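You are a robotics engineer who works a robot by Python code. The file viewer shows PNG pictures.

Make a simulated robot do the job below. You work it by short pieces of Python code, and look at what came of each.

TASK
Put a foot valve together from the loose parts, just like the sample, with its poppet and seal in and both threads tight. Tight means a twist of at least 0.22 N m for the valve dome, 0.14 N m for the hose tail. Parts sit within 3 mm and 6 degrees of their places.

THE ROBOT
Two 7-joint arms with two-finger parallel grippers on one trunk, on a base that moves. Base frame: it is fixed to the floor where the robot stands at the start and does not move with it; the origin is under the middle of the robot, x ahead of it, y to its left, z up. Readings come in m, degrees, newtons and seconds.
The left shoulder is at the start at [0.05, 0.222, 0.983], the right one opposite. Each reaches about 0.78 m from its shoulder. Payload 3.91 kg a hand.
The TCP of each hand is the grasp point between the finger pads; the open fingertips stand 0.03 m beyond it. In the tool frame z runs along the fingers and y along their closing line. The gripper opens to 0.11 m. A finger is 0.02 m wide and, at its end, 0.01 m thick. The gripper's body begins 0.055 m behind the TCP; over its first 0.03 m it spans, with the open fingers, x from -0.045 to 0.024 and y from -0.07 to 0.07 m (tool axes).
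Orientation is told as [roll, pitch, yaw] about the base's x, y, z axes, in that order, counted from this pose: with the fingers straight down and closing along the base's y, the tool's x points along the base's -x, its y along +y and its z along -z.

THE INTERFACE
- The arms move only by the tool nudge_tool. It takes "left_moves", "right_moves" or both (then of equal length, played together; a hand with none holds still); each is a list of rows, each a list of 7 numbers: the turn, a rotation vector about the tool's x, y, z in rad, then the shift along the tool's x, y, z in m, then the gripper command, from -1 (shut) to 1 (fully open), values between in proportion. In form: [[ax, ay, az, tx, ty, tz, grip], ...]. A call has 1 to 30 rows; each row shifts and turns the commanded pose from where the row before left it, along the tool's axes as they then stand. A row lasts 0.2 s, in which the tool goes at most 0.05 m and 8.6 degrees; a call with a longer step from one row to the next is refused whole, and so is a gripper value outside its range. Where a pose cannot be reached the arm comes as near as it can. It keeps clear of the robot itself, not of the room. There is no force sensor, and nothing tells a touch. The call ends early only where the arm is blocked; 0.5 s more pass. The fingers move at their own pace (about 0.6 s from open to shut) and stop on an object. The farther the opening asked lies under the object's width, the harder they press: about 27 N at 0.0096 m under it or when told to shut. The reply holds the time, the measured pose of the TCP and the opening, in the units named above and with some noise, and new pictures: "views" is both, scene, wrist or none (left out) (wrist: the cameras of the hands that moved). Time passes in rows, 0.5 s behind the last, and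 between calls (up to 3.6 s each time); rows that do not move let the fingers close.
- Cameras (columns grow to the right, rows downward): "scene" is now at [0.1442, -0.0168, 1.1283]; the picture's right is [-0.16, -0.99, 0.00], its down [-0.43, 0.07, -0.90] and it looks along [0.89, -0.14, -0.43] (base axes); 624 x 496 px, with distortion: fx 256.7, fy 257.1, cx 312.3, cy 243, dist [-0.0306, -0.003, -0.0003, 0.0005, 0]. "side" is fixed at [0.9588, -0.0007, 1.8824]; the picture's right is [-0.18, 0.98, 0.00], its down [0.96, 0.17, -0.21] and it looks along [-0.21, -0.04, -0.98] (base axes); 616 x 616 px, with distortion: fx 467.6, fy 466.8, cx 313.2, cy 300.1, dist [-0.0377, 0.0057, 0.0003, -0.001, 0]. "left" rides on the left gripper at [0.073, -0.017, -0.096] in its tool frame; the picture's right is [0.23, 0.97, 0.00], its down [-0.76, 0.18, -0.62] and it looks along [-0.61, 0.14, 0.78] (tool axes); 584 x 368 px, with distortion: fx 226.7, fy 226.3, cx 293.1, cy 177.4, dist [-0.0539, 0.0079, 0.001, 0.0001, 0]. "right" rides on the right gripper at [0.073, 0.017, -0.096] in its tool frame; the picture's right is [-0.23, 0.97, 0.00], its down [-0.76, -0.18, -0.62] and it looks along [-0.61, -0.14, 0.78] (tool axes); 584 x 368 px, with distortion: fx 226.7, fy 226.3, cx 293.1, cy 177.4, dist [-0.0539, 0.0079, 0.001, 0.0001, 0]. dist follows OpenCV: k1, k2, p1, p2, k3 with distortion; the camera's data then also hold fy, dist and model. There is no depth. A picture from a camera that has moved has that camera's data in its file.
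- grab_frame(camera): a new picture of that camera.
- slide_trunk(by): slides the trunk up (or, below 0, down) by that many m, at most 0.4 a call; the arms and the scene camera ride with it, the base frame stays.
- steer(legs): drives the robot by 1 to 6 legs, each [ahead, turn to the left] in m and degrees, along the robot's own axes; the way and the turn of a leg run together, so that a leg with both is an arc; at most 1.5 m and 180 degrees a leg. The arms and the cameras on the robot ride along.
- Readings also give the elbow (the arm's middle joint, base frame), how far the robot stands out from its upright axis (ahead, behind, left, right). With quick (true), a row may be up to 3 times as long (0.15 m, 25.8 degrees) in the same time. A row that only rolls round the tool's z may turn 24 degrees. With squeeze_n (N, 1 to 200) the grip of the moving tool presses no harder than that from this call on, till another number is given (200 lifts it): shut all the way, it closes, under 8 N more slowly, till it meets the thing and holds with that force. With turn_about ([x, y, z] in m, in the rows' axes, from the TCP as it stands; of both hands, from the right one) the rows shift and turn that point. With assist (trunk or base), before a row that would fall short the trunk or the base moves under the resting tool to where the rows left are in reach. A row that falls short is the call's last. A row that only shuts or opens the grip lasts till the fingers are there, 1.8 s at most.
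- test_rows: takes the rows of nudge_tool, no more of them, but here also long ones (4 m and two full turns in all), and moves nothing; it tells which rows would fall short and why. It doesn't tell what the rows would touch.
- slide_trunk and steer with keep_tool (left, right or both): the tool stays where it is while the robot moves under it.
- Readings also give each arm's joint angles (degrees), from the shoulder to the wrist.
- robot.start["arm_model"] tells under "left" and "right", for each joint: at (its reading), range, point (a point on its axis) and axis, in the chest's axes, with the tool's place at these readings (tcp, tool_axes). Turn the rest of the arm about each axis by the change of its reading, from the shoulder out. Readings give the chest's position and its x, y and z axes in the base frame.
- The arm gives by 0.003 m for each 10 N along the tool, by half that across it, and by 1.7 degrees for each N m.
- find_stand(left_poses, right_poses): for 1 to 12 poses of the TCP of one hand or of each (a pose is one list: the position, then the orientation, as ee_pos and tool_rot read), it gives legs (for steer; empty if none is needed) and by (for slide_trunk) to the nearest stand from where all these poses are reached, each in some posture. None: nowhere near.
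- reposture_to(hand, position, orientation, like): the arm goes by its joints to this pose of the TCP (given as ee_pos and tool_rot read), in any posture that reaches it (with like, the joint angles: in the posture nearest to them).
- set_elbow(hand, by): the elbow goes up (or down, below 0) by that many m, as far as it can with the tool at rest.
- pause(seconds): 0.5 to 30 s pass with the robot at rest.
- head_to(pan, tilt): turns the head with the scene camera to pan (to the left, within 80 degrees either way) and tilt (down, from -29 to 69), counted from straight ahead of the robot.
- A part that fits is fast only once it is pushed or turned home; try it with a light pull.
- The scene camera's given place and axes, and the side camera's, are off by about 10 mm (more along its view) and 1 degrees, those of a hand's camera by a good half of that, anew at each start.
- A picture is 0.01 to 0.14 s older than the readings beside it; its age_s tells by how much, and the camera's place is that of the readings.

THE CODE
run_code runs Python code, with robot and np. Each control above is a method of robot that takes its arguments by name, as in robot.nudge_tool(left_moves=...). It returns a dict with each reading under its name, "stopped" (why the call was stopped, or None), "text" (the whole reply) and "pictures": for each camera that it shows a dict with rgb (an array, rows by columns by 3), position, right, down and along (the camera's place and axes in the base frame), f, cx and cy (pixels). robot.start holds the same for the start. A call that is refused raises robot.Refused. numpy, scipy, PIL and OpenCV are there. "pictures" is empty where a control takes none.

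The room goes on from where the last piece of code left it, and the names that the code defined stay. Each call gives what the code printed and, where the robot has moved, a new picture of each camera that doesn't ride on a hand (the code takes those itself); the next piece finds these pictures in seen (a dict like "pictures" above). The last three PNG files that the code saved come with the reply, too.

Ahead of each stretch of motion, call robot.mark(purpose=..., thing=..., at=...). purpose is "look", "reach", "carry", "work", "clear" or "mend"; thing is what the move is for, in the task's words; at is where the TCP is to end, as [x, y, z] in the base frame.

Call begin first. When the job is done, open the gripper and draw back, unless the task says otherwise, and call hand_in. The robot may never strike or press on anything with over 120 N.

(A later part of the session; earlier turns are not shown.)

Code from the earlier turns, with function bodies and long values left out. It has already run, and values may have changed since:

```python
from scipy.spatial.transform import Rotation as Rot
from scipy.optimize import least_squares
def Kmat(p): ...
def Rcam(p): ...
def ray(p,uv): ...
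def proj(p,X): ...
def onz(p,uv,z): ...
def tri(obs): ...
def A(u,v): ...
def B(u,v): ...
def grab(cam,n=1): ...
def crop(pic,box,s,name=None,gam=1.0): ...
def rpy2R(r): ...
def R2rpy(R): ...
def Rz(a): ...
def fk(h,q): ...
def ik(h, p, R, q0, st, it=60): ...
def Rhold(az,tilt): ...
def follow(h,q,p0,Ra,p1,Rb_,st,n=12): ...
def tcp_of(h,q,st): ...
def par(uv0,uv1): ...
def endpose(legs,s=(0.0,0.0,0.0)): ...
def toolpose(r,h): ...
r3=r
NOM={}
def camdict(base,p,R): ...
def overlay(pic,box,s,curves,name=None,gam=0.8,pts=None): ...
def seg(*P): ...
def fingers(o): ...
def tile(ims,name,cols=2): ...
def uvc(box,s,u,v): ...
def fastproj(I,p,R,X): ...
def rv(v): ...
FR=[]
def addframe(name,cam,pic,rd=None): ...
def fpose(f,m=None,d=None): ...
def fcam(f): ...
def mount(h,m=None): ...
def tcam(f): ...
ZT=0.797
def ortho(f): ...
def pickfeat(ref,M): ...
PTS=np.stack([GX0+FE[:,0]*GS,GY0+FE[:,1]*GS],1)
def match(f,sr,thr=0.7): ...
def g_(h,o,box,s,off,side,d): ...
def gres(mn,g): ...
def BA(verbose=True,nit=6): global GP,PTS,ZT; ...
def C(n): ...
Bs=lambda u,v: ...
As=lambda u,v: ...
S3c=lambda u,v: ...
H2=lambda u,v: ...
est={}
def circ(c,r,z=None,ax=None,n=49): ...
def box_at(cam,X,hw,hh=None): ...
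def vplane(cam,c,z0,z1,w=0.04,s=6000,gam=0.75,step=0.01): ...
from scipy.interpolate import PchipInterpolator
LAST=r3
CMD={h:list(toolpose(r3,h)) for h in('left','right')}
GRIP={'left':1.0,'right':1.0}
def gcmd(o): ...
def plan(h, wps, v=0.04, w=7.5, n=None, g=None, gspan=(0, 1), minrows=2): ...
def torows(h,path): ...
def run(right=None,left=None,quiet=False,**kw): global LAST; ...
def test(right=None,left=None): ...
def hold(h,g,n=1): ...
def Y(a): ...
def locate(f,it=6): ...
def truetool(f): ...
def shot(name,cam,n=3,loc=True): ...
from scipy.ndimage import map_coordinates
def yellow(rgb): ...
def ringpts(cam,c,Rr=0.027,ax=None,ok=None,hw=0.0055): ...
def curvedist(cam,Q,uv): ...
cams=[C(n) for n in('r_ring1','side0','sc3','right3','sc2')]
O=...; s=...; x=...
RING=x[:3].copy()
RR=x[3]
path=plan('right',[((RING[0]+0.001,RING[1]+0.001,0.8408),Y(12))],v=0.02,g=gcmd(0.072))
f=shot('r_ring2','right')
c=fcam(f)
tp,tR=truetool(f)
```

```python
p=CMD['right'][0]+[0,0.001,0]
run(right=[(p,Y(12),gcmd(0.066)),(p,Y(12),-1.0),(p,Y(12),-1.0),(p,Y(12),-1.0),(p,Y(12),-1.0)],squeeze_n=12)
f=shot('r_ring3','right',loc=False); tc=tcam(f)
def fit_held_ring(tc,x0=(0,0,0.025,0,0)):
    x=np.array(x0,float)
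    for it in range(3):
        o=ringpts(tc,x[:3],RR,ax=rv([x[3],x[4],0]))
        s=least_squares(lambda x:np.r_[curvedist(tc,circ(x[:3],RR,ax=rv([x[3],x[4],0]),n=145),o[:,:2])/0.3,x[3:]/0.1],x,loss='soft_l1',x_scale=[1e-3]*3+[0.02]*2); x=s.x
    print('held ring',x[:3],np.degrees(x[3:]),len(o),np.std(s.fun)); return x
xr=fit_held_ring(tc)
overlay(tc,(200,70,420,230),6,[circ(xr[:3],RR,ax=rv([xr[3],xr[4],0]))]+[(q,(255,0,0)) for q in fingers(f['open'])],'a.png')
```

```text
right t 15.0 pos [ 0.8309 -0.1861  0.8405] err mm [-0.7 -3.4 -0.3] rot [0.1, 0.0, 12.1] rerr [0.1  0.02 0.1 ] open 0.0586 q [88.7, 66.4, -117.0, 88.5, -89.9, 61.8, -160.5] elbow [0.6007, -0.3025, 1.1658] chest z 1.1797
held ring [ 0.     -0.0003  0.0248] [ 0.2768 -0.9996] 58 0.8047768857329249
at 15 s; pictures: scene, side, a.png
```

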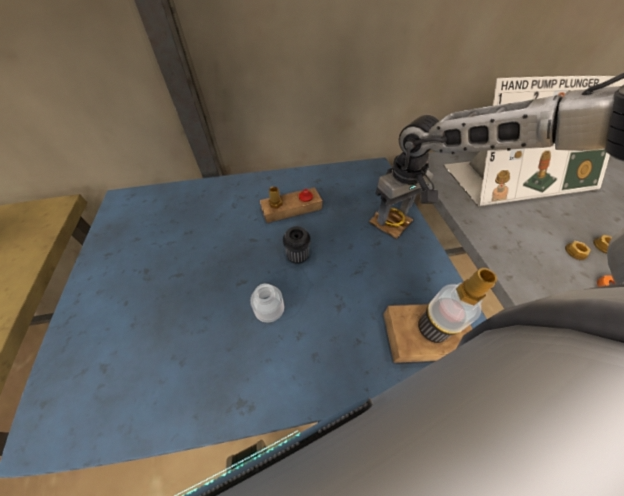

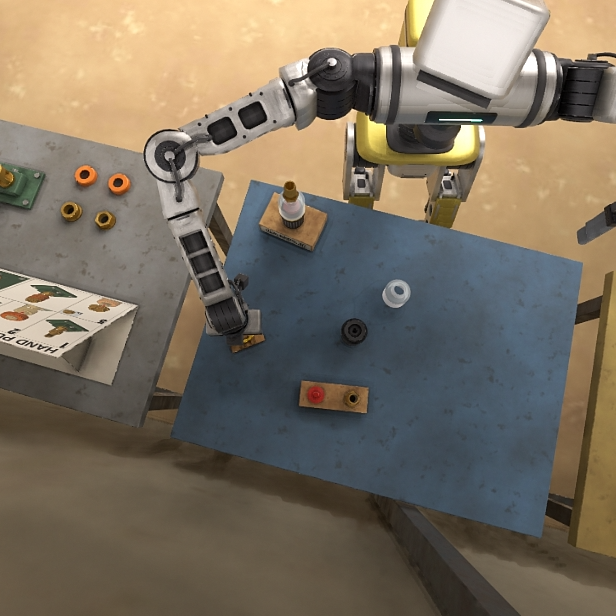

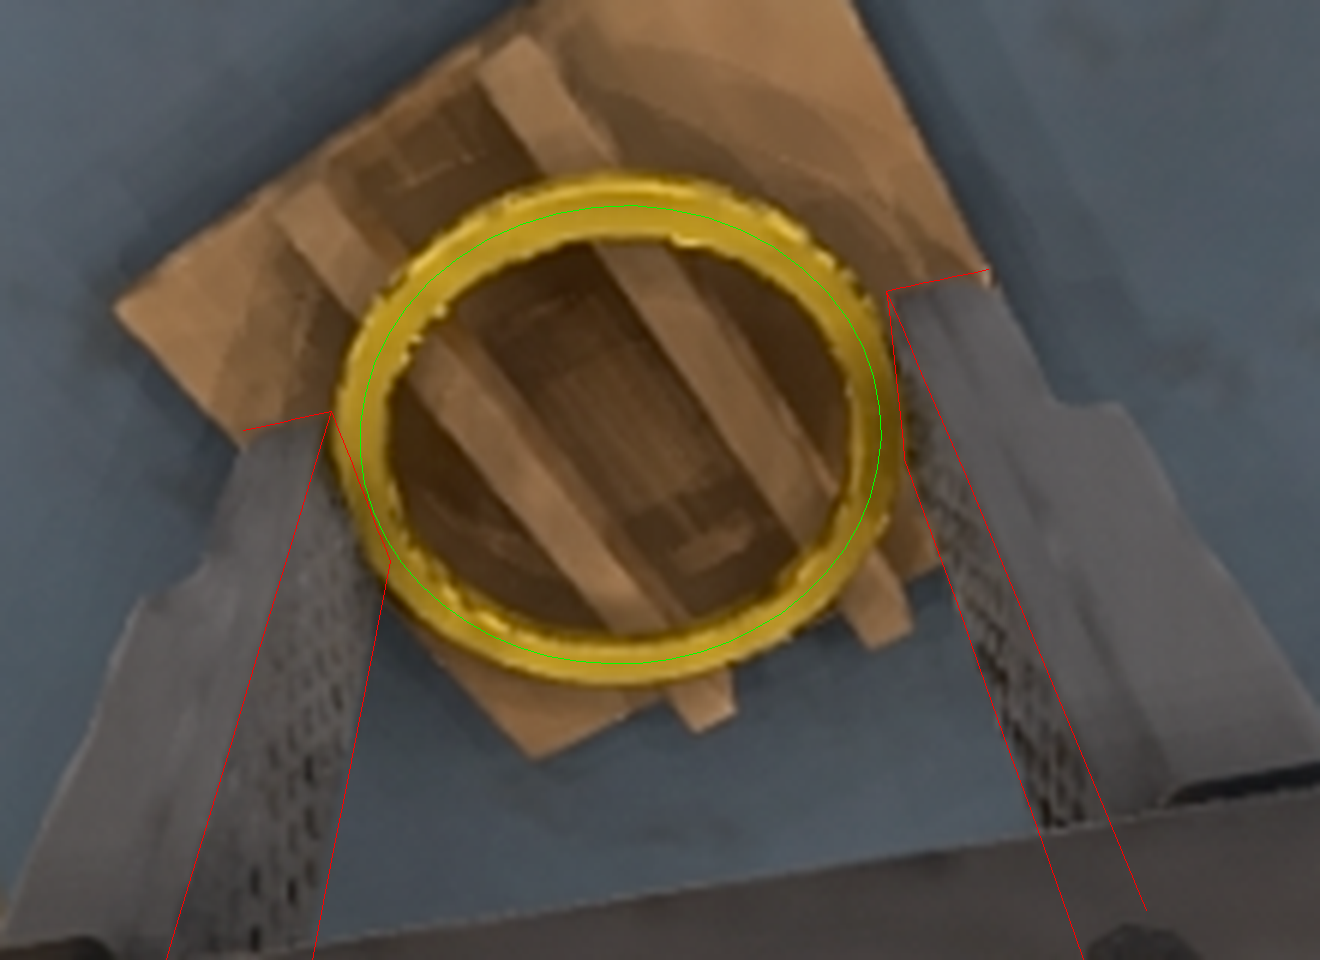

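```python
BODY=est['body'][0].copy()
robot.mark(purpose="carry",thing="seal",at=[BODY[0],BODY[1],0.88])
p=CMD['right'][0]
path=plan('right',[((p[0],p[1]+0.003,0.885),Y(12)),((0.815,-0.08,0.935),Y(12)),((BODY[0],BODY[1]-0.015,0.935),Y(12)),((BODY[0],BODY[1],0.925),Y(12))],v=0.035)
run(right=path)
def addframe(name,cam,pic,rd=None):
    p,R=np.array(pic['position']),Rcam(pic)
    f=dict(name=name,cam=cam,pic=pic,dev=np.zeros(6))
    if cam in('left','right'):
        tp,tR=toolpose(rd,cam); f['tool']=(tp,tR); f['open']=rd[cam+'_opening']; cp,cR=CMD[cam]; f['cmd']=(cp.copy(),cR.copy()); f['q']=rd[cam+'_joint angles']
        p=(p+(tp+tR@NOM[cam][0])+(cp+cR@NOM[cam][0]))/3; R=Rot.from_matrix([R,tR@NOM[cam][1],cR@NOM[cam][1]]).mean().as_matrix()
    f['p0'],f['R0']=p,R; FR.append(f); return f
f=shot('r_body1','right'); c=fcam(f); tc=tcam(f)
xr=fit_held_ring(tc)
crop(f['pic'],(0,0,584,368),2,'a.png')
overlay(c,box_at(c,BODY,80,70),8,[circ(BODY,0.0235),circ(BODY,0.030,z=ZT+0.053),circ(BODY,0.0255,z=ZT)],'b.png',gam=0.5)
```

```text
right t 17.6 pos [0.7939 0.0665 0.923 ] err mm [-0.7 -1.2 -2. ] rot [0.0, 0.1, 12.1] rerr [-0.02  0.1   0.1 ] open 0.0586 q [97.2, 38.7, -111.5, 103.7, -88.6, 72.3, -119.0] elbow [0.6943, -0.189, 1.201] chest z 1.1792
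r_body1 nobs 46 dev mm [ 0.1 -1.5 -0.7] [-0.05 -0.04  0.05] rms 0.72 true tool [0.7941 0.0659 0.9231] [-0.13 -0.06 12.09] -cmd [-0.6 -1.8 -1.9]
held ring [-0.0001 -0.0002  0.0256] [ 0.3237 -0.6049] 53 0.5606756574260036
at 18 s; pictures: scene, side, a.png, b.png
```

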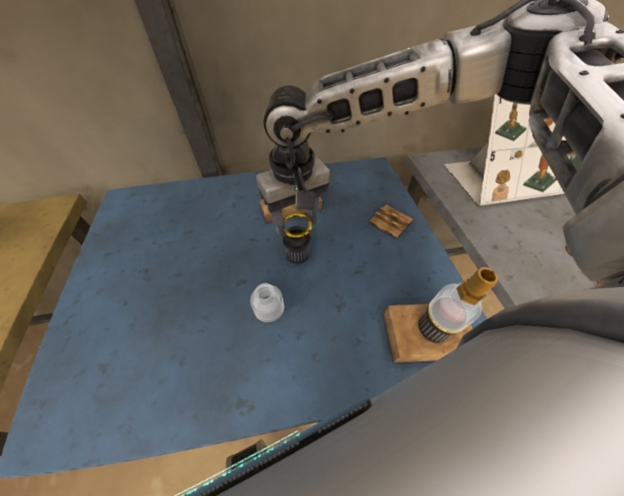

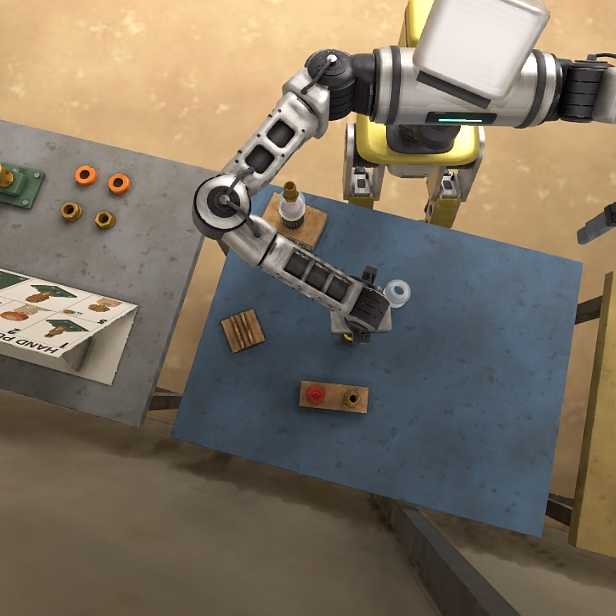

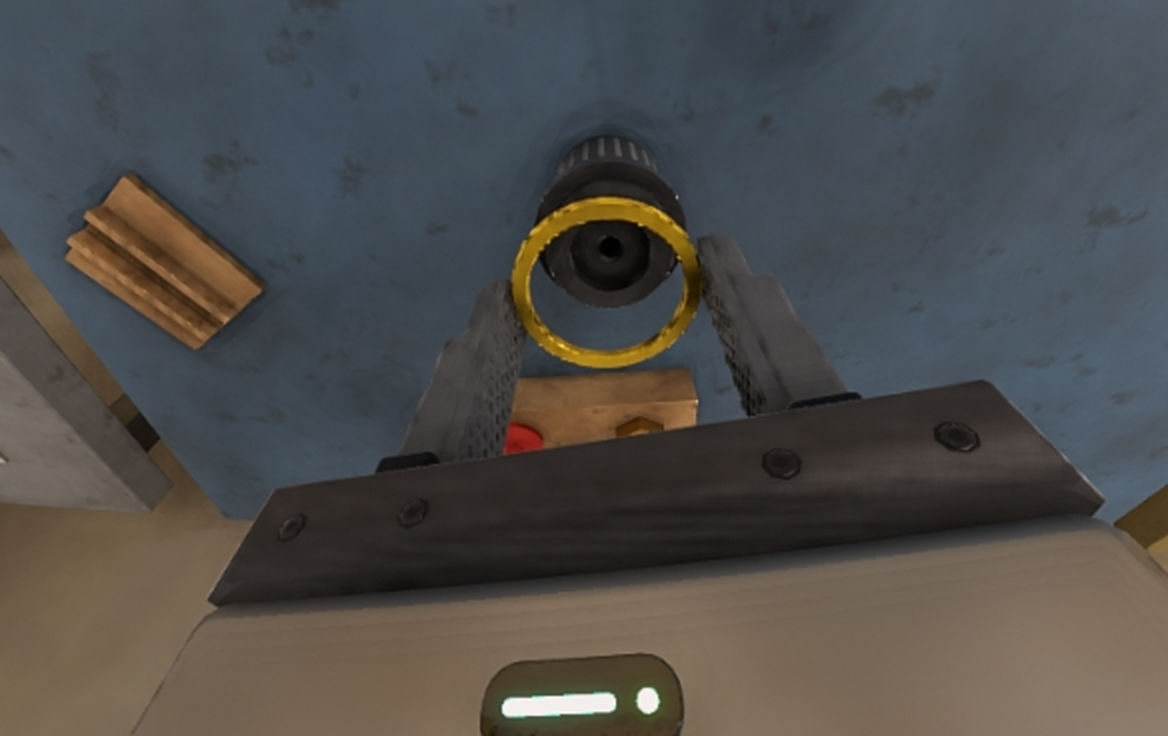

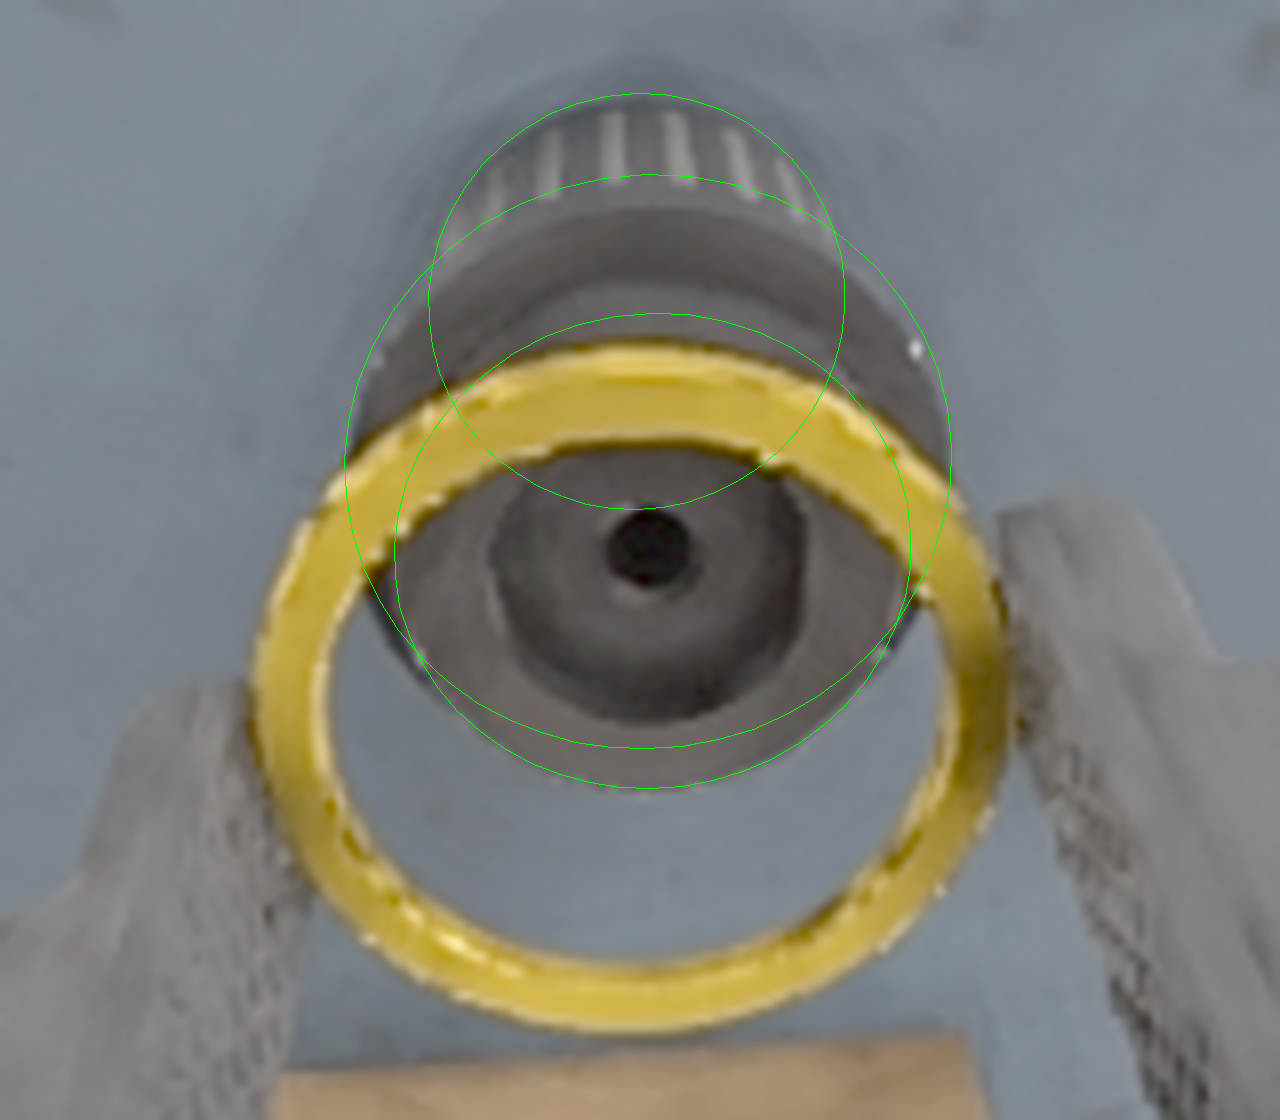

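```python
for n in('r_ring1','r_ring2','r_body1'): match([f for f in FR if f['name']==n][0],3)
BA(3)
def darkc(cam,X,rad):
    u,v=proj(cam,X)[0]; g=cam['rgb'].astype(float).mean(2); sc=cam['f']/((X-cam['position'])@cam['along'])
    for it in range(4):
        yy,xx=np.mgrid[-rad*sc:rad*sc:41j,-rad*sc:rad*sc:41j]; m=xx**2+yy**2<(rad*sc)**2
        val=map_coordinates(g,[v+yy,u+xx],order=3); lo=val[m].min(); hi=np.percentile(val[m],70); w=np.clip((lo+0.6*(hi-lo)-val)/(0.3*(hi-lo)),0,1)*m
        u,v=u+(w*xx).sum()/w.sum(),v+(w*yy).sum()/w.sum()
    return np.array([u,v])
names=['r_body1','side0','right3','left3','sc3']
Hh=np.array([BODY[0],BODY[1],0.862])
obs=[(C(n),darkc(C(n),Hh,0.007)) for n in names]
print(tri(obs)); print(tri(obs[:2]))
ims=[]
for n,hw in zip(names+['sc2'],(50,20,20,22,22,22)):
    c=C(n); ims.append(crop(c,box_at(c,Hh-[0,0,0.01],hw),240/hw,None,0.45))
tile(ims,'a.png',3)
tile([vplane(C(n),BODY,0.77,0.90,gam=0.5) for n in('sc0','sc1','sc3')],'b.png',3)
```

```text
scene [ 6.3  4.2 -1.1] [ 0.32  0.24 -0.05] sd [1.1 1.2 1.3] [0.09 0.1  0.09]
side [ 1.9  2.1 -1. ] [-0.14  0.27  0.1 ] sd [1.3 1.5 1.1] [0.07 0.07 0.05]
left [ 0.4 -0.1  9.5] [-0.49  0.27  0.43] sd [0.2 0.4 1. ] [0.06 0.06 0.05]
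right [-3.9  3.  -0. ] [-0.08 -0.97  0.06] sd [0.1 0.4 1. ] [0.05 0.05 0.05]
ZT 0.7975212214712176 0.0010806304391574799 GP [ 0.0093  0.0299  0.0002  0.023  -0.0629  0.0248  0.0452] grip res 2.4 0.72
  r_ring1 15 0.2 [-0.1  0.4 -0.2] [-0.01  0.02  0.02]
  r_ring2 5 0.18 [-0.6 -0.5 -0.2] [-0.02  0.02  0.02]
  r_body1 46 0.13 [ 0.3 -0.9 -0.4] [-0.04 -0.02  0.03]
(array([0.7954, 0.0687, 0.8627]), [array([ 0.1, -0.3]), array([ 0.1, -0. ]), array([-0.3, -0.1]), array([0.2, 0.1]), array([-0.2, -0.2])])
(array([0.7955, 0.0685, 0.863 ]), [array([-0., -0.]), array([0., 0.])])
at 18 s; pictures: a.png, b.png
```

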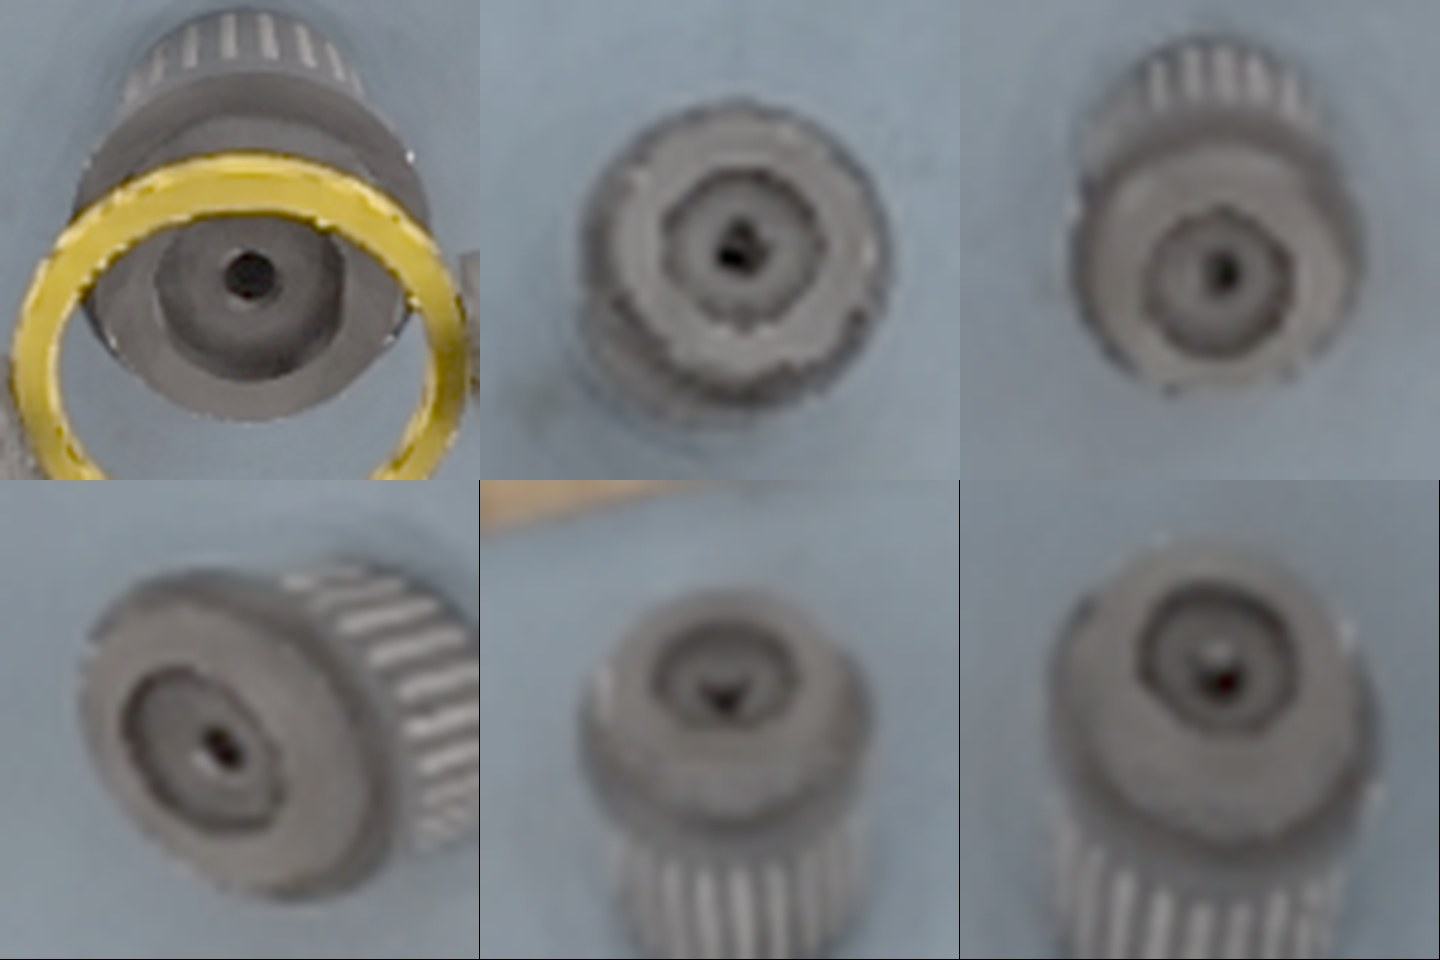

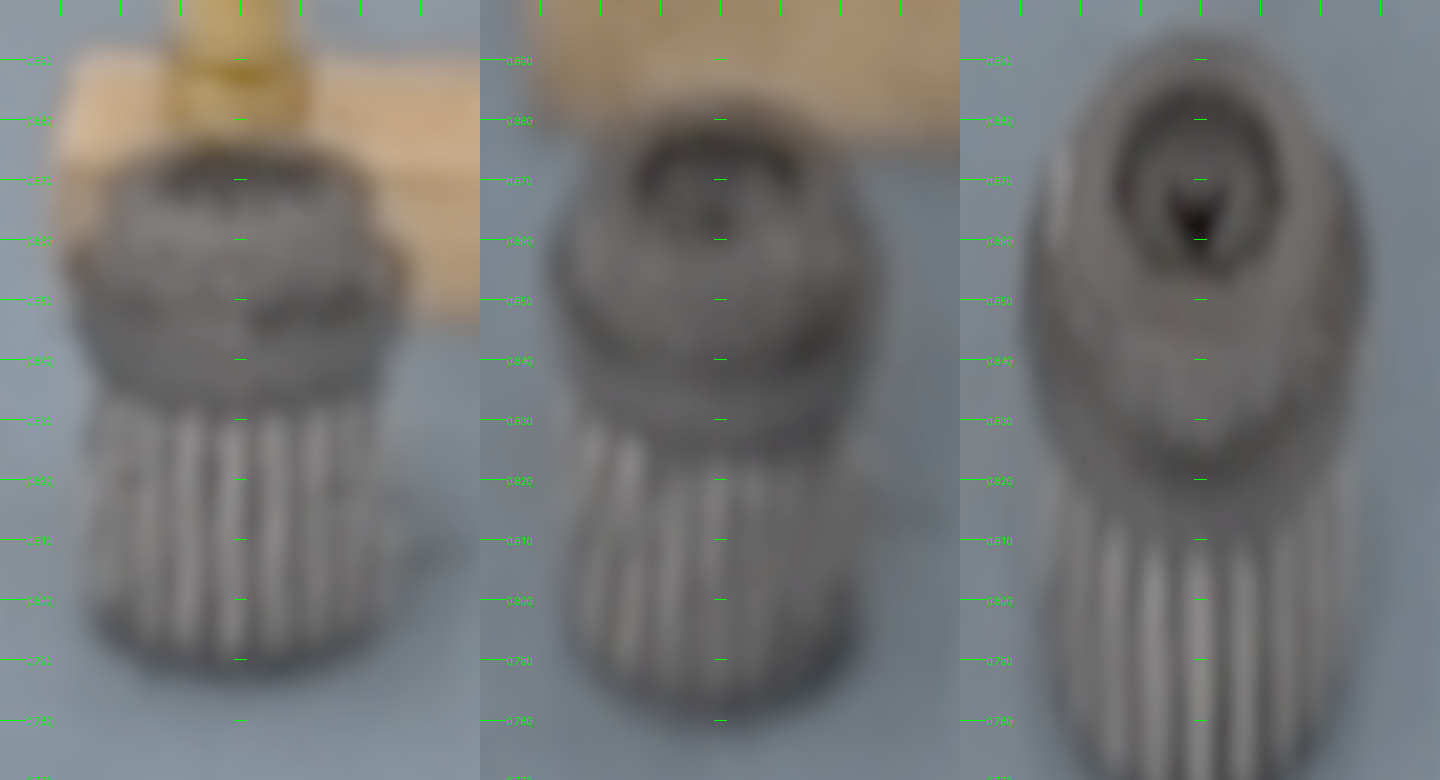

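```python
BODY=np.array([0.7954,0.0686,0.870])
f=[f for f in FR if f['name']=='r_body1'][0]; c=fcam(f)
def bodymodel(B): return [circ(B,0.014,z=ZT+0.072),circ(B,0.0225,z=ZT+0.072),(circ(B,0.0235,z=ZT+0.056),(255,0,255)),(circ(B,0.029,z=ZT+0.056),(255,0,0)),circ(B,0.025,z=ZT),circ(B,0.004,z=0.863)]
overlay(c,box_at(c,BODY-[0,0,0.01],55,55),10,bodymodel(BODY),'b.png',gam=0.5)
tp,tR=truetool(f); xr=fit_held_ring(tcam(f)); print('ring world',tp+tR@xr[:3],'body',BODY,'cmd',CMD['right'][0])
```

```text
held ring [-0.0002 -0.0003  0.0257] [ 0.3488 -0.6173] 53 0.5655756509428204
ring world [0.7945 0.0663 0.8977] body [0.7954 0.0686 0.87  ] cmd [0.7946 0.0677 0.925 ]
at 18 s; pictures: b.png
```

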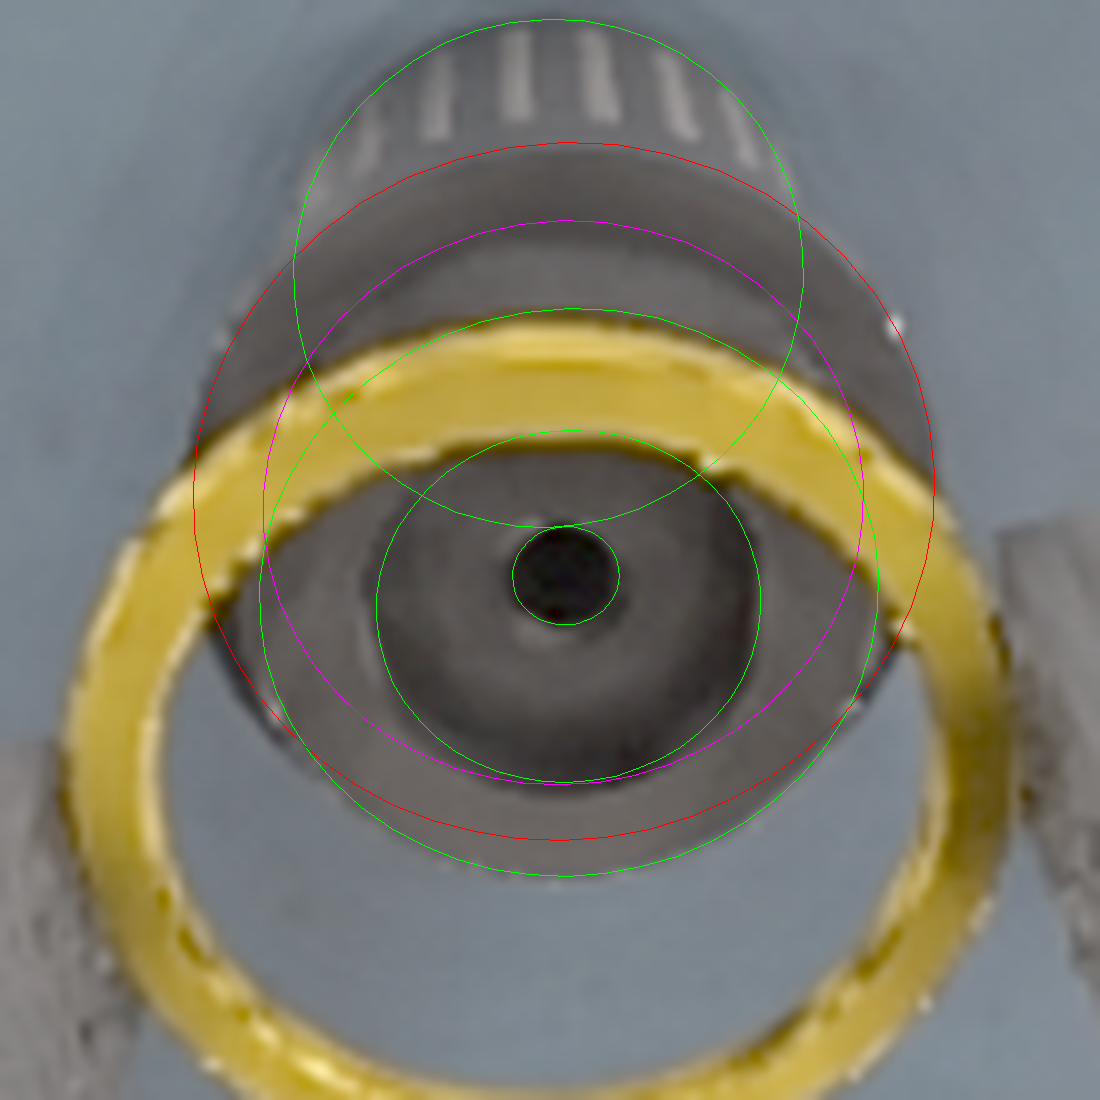

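```python
p=CMD['right'][0]+[0.0008,0.0019,0]
path=plan('right',[((p[0],p[1],0.908),Y(12)),((p[0],p[1],0.8855),Y(12))],v=0.009)
run(right=path)
f=shot('r_body2','right'); c=fcam(f)
tp,tR=truetool(f); xr=fit_held_ring(tcam(f)); print('ring world',tp+tR@xr[:3])
def bodymodel(B): return [circ(B,0.014,z=ZT+0.073),circ(B,0.022,z=ZT+0.073),(circ(B,0.0285,z=ZT+0.057),(255,0,0)),circ(B,0.025,z=ZT),circ(B,0.004,z=0.863)]
overlay(c,box_at(c,BODY-[0,0,0.015],70,65),8,bodymodel(BODY),'b.png',gam=0.5)
```

```text
right t 19.2 pos [0.7947 0.0675 0.8879] err mm [-0.7 -2.1  2.4] rot [0.2, -0.2, 12.2] rerr [ 0.24 -0.15  0.2 ] open 0.0586 q [92.8, 37.4, -112.9, 101.4, -92.1, 68.5, -118.9] elbow [0.7, -0.1868, 1.1833] chest z 1.1783
r_body2 nobs 39 dev mm [-0.4 -0.2  0.4] [ 0.06 -0.03  0.01] rms 0.48 true tool [0.7948 0.0684 0.8876] [ 0.19 -0.22 12.11] -cmd [-0.6 -1.2  2.1]
held ring [ 0.0009 -0.0002  0.0231] [ 2.4454 -1.1327] 21 0.43501603943942324
ring world [0.7941 0.0682 0.8645]
at 19 s; pictures: scene, side, b.png
```

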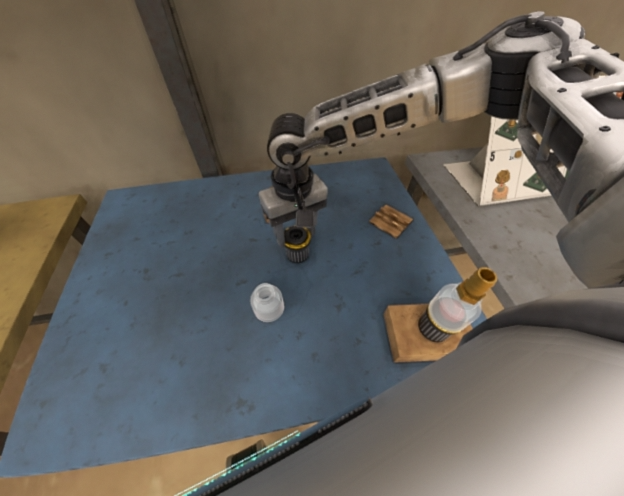

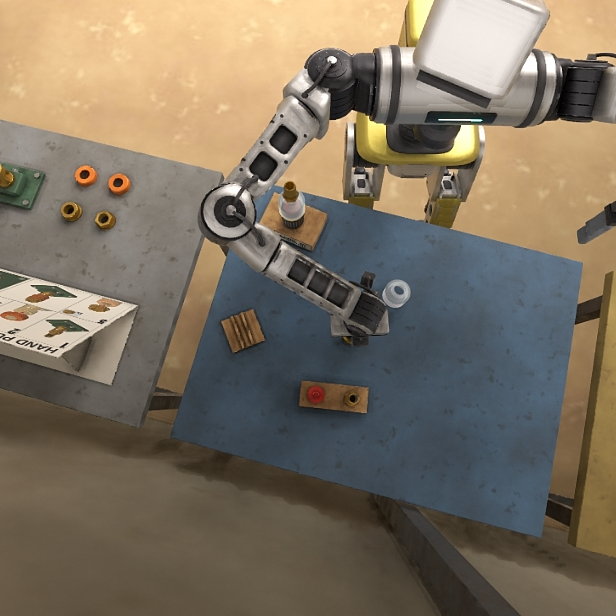

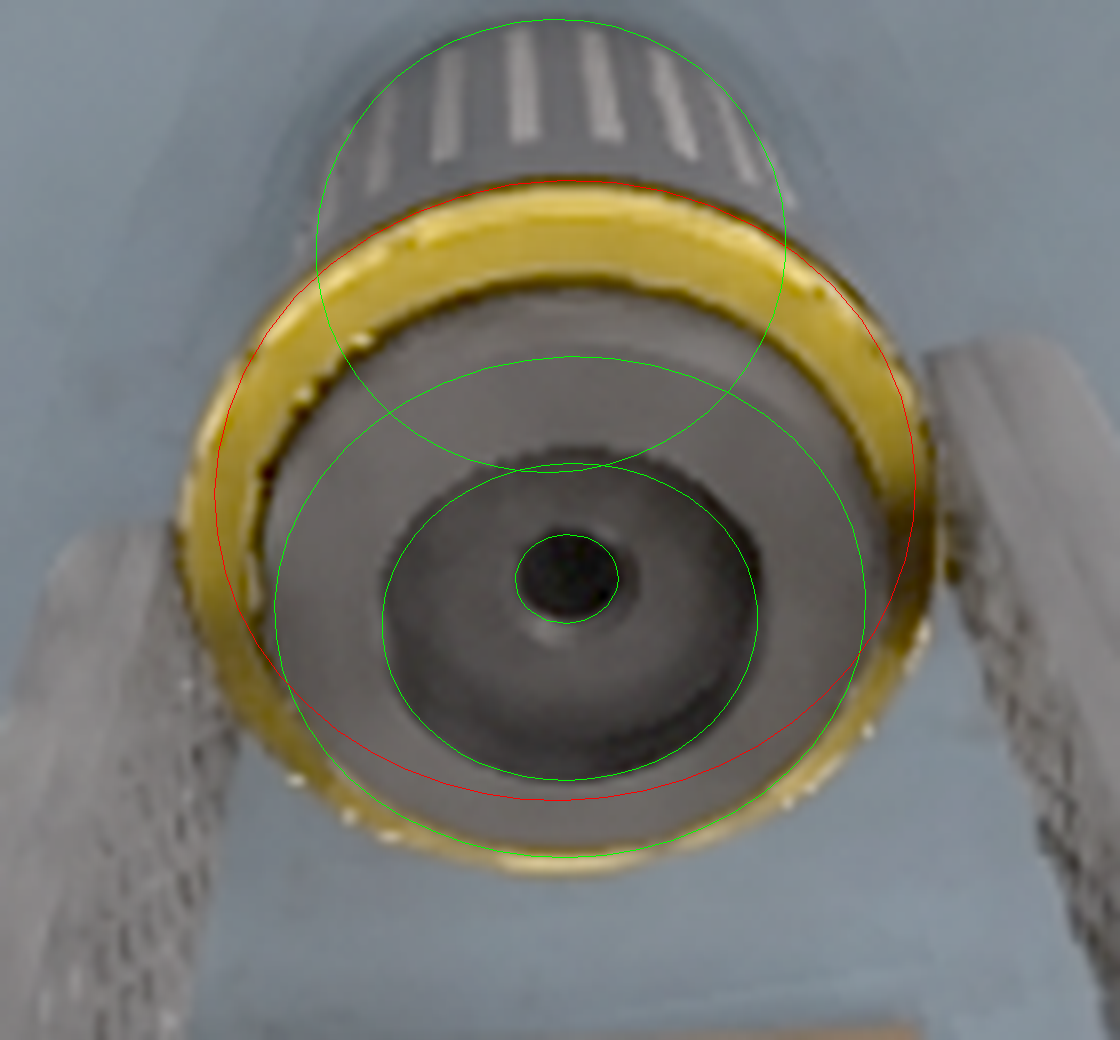

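```python
f1=[f for f in FR if f['name']=='r_body1'][0]; f2=f
f=shot('r_body3','right'); c=fcam(f)
xr0=np.array([0,-0.0003,0.0252,0,0])
ims=[overlay(tcam(g),(245,85,365,195),6,[circ(xr0[:3],RR)],gam=0.6) for g in(f1,f)]
tile(ims,'a.png')
fs=shot('sc_b3','scene'); cs=fcam(fs)
tp,tR=truetool(f)
tile([overlay(cs,box_at(cs,BODY,30),12,[circ(tp+tR@xr0[:3],RR)],gam=0.5),vplane(C('left0'),est['sample'][0],0.80,0.92,gam=0.6)],'b.png')
print(tri([(C('sc0'),uvc((285,185),8,16,884)),(C('side0'),Bs(489,199)),(C('left0'),uvc((0,80),7,1040,355))][:2]))
```

```text
r_body3 nobs 40 dev mm [-0.4 -0.2  0.4] [ 0.06 -0.04  0.02] rms 0.43 true tool [0.7948 0.0684 0.8876] [ 0.2  -0.23 12.12] -cmd [-0.6 -1.3  2.1]
sc_b3 nobs 174 dev mm [ 0.7 -0.2 -0.7] [-0.02 -0.04 -0.01] rms 0.39 
(array([ 0.5261, -0.0387,  0.8363]), [array([-0.3,  0. ]), array([-0.2, -0. ])])
at 19 s; pictures: a.png, b.png
```

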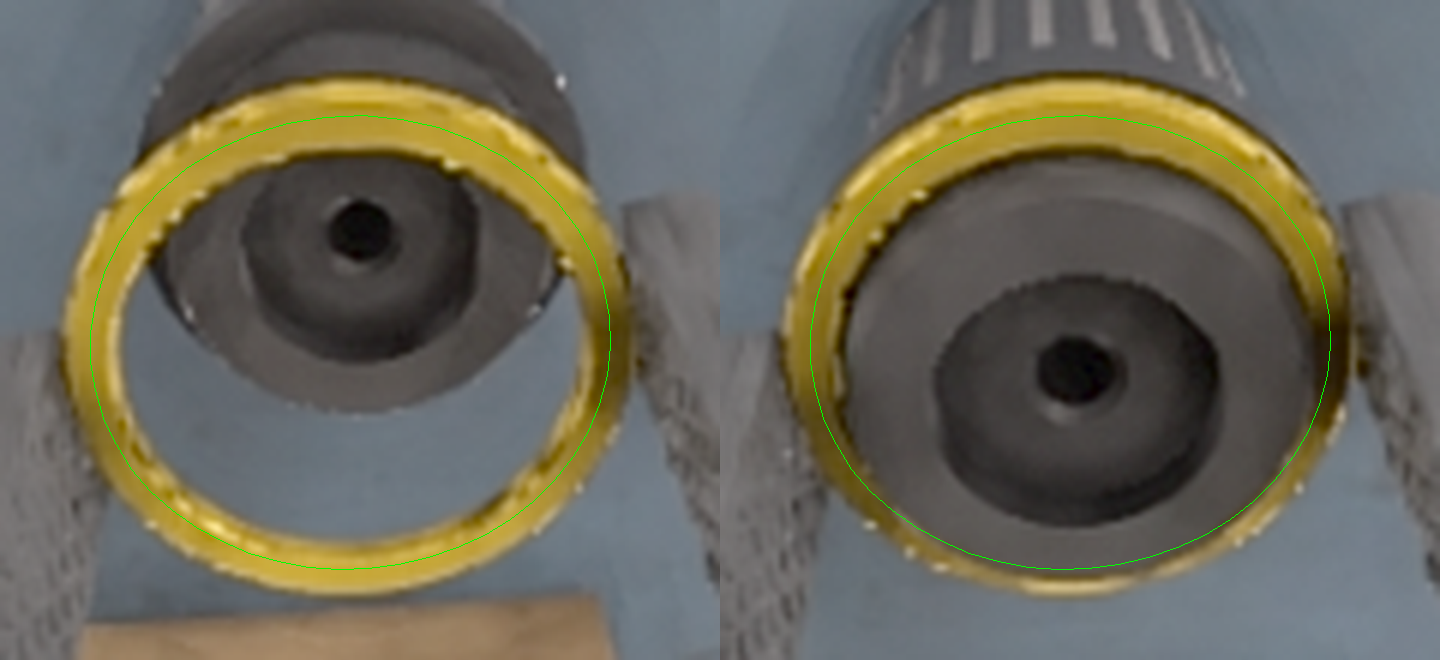

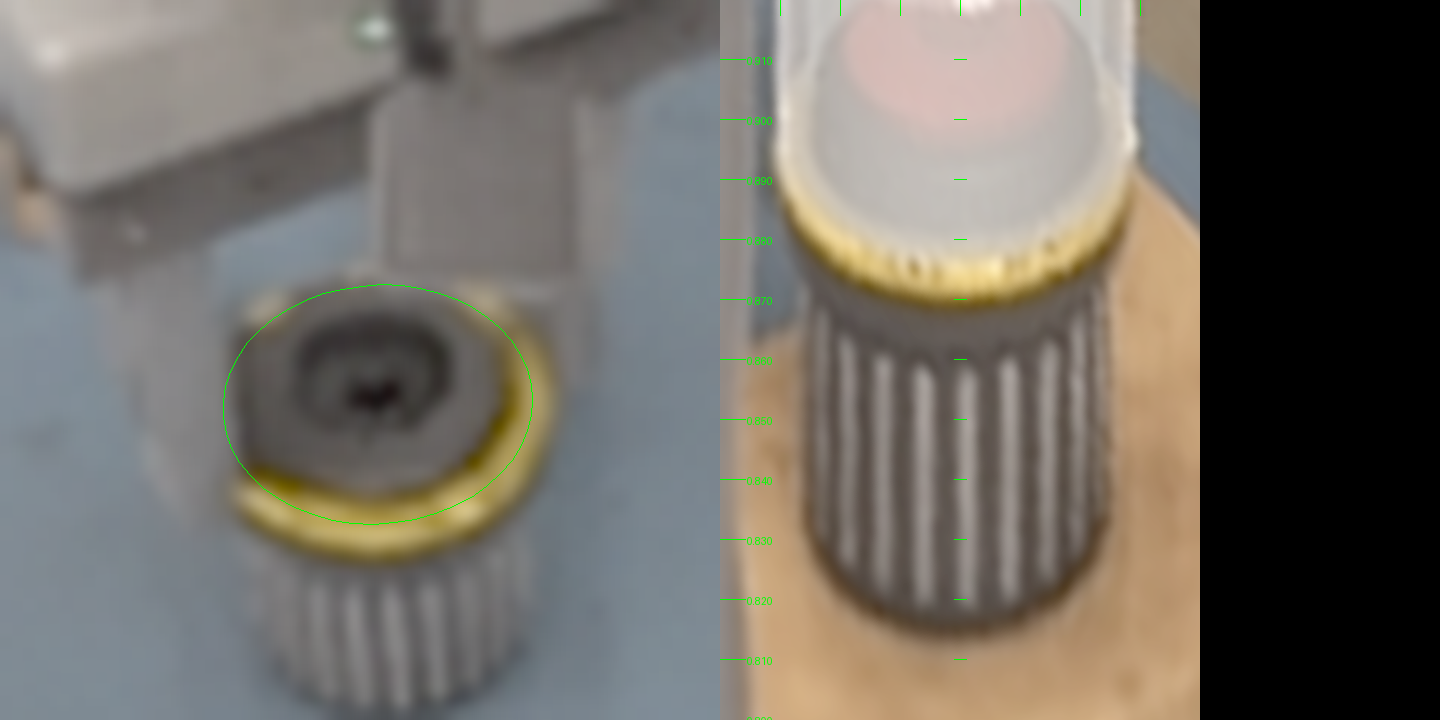

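```python
p=CMD['right'][0]+[0.0004,0.0003,-0.005]
run(right=plan('right',[(p,Y(12))],v=0.004))
f=shot('r_body4','right'); c=fcam(f); tp,tR=truetool(f)
fs=shot('sc_b4','scene'); cs=fcam(fs)
tile([overlay(tcam(f),(245,80,365,195),6,[circ(xr0[:3],RR)],gam=0.6),overlay(cs,box_at(cs,BODY,30),12,[circ(tp+tR@xr0[:3],RR)],gam=0.5)],'a.png')
```

```text
right t 20.1 pos [0.7955 0.0704 0.8876] err mm [-0.3  0.5  7.1] rot [0.9, -0.3, 12.4] rerr [ 0.94 -0.1   0.4 ] open 0.0585 q [92.4, 37.3, -112.6, 100.9, -91.8, 68.0, -119.5] elbow [0.6992, -0.1829, 1.1823] chest z 1.1773
r_body4 nobs 40 dev mm [-0.1 -0.2  2.1] [0.31 0.01 0.1 ] rms 0.35 true tool [0.7955 0.071  0.887 ] [ 0.92 -0.26 12.33] -cmd [-0.3  1.   6.5]
sc_b4 nobs 176 dev mm [ 0.7 -0.3 -0.6] [-0.02 -0.04 -0.  ] rms 0.4
at 20 s; pictures: scene, side, a.png
```

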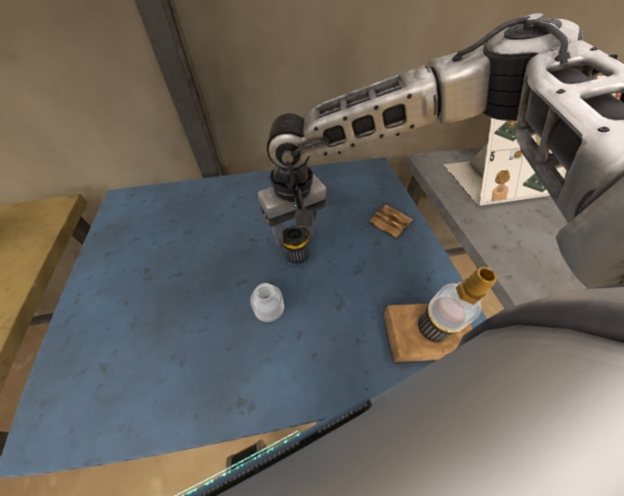

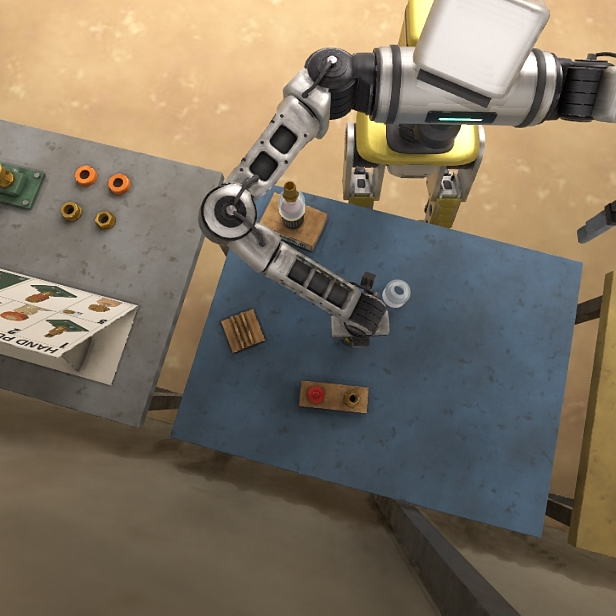

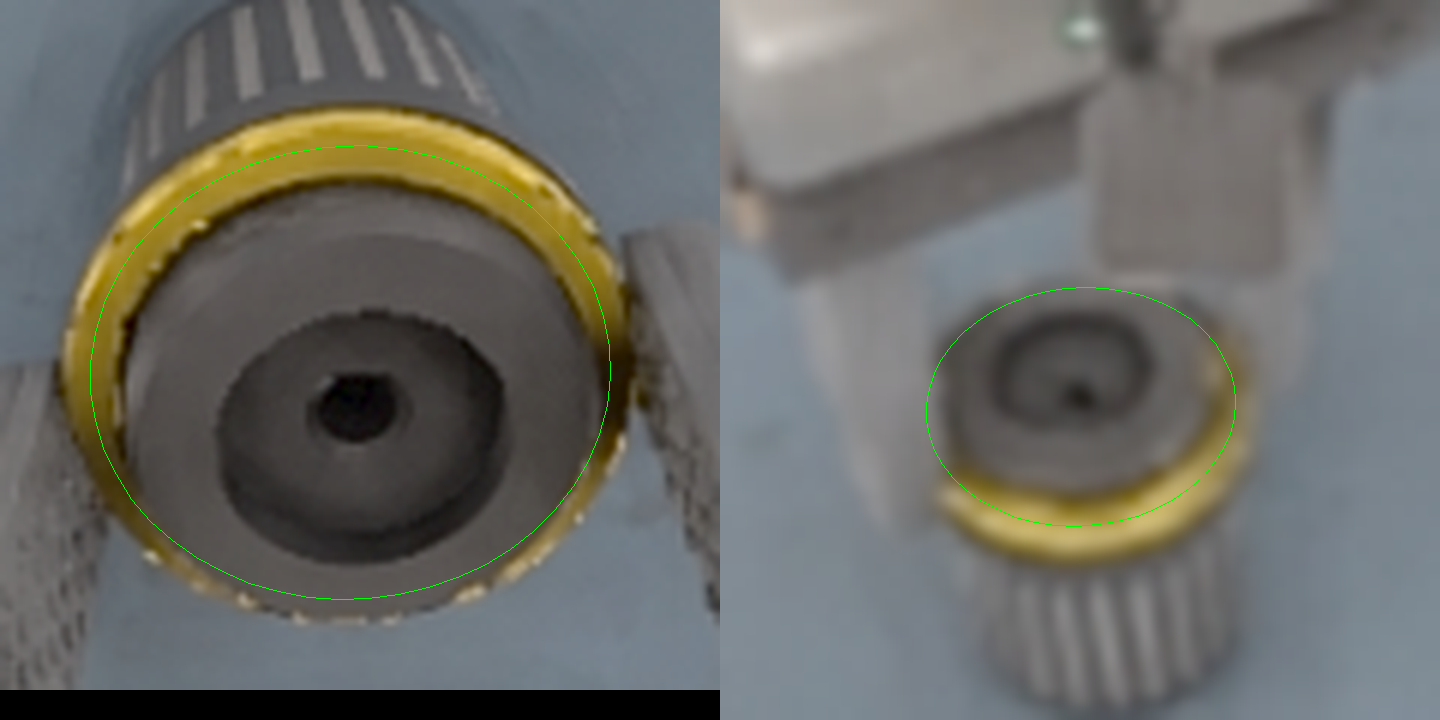

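```python
robot.mark(purpose="clear",thing="seal",at=[0.7954,0.0686,0.889])
p=np.array([0.7956,0.0696,0.8892])
path=plan('right',[(p,Y(12))],v=0.005,n=3)+[(p,Y(12),-1.0)]+[(p,Y(12),gcmd(0.062)),(p,Y(12),gcmd(0.068)),(p,Y(12),gcmd(0.074))]
run(right=path)
f=shot('r_body5','right'); c=fcam(f); tp,tR=truetool(f)
fs=shot('sc_b5','scene'); cs=fcam(fs)
tile([overlay(c,(235,70,375,200),5,bodymodel(BODY),gam=0.6),overlay(cs,box_at(cs,BODY,30),11,bodymodel(BODY),gam=0.5)],'a.png')
```

```text
right t 21.8 pos [0.7954 0.0677 0.8888] err mm [-0.2 -1.9 -0.4] rot [-0.1, 0.1, 12.1] rerr [-0.12  0.08  0.1 ] open 0.0745 q [92.8, 37.3, -112.8, 101.2, -92.0, 69.0, -118.9] elbow [0.699, -0.1834, 1.1819] chest z 1.1787
r_body5 nobs 34 dev mm [ 0.3 -0.6 -0.8] [0.04 0.01 0.05] rms 0.4 true tool [0.7959 0.0678 0.888 ] [-0.04 -0.04 12.1 ] -cmd [ 0.3 -1.8 -1.2]
sc_b5 nobs 170 dev mm [ 0.6 -0.2 -0.7] [-0.02 -0.04 -0.01] rms 0.36
at 22 s; pictures: scene, side, a.png
```

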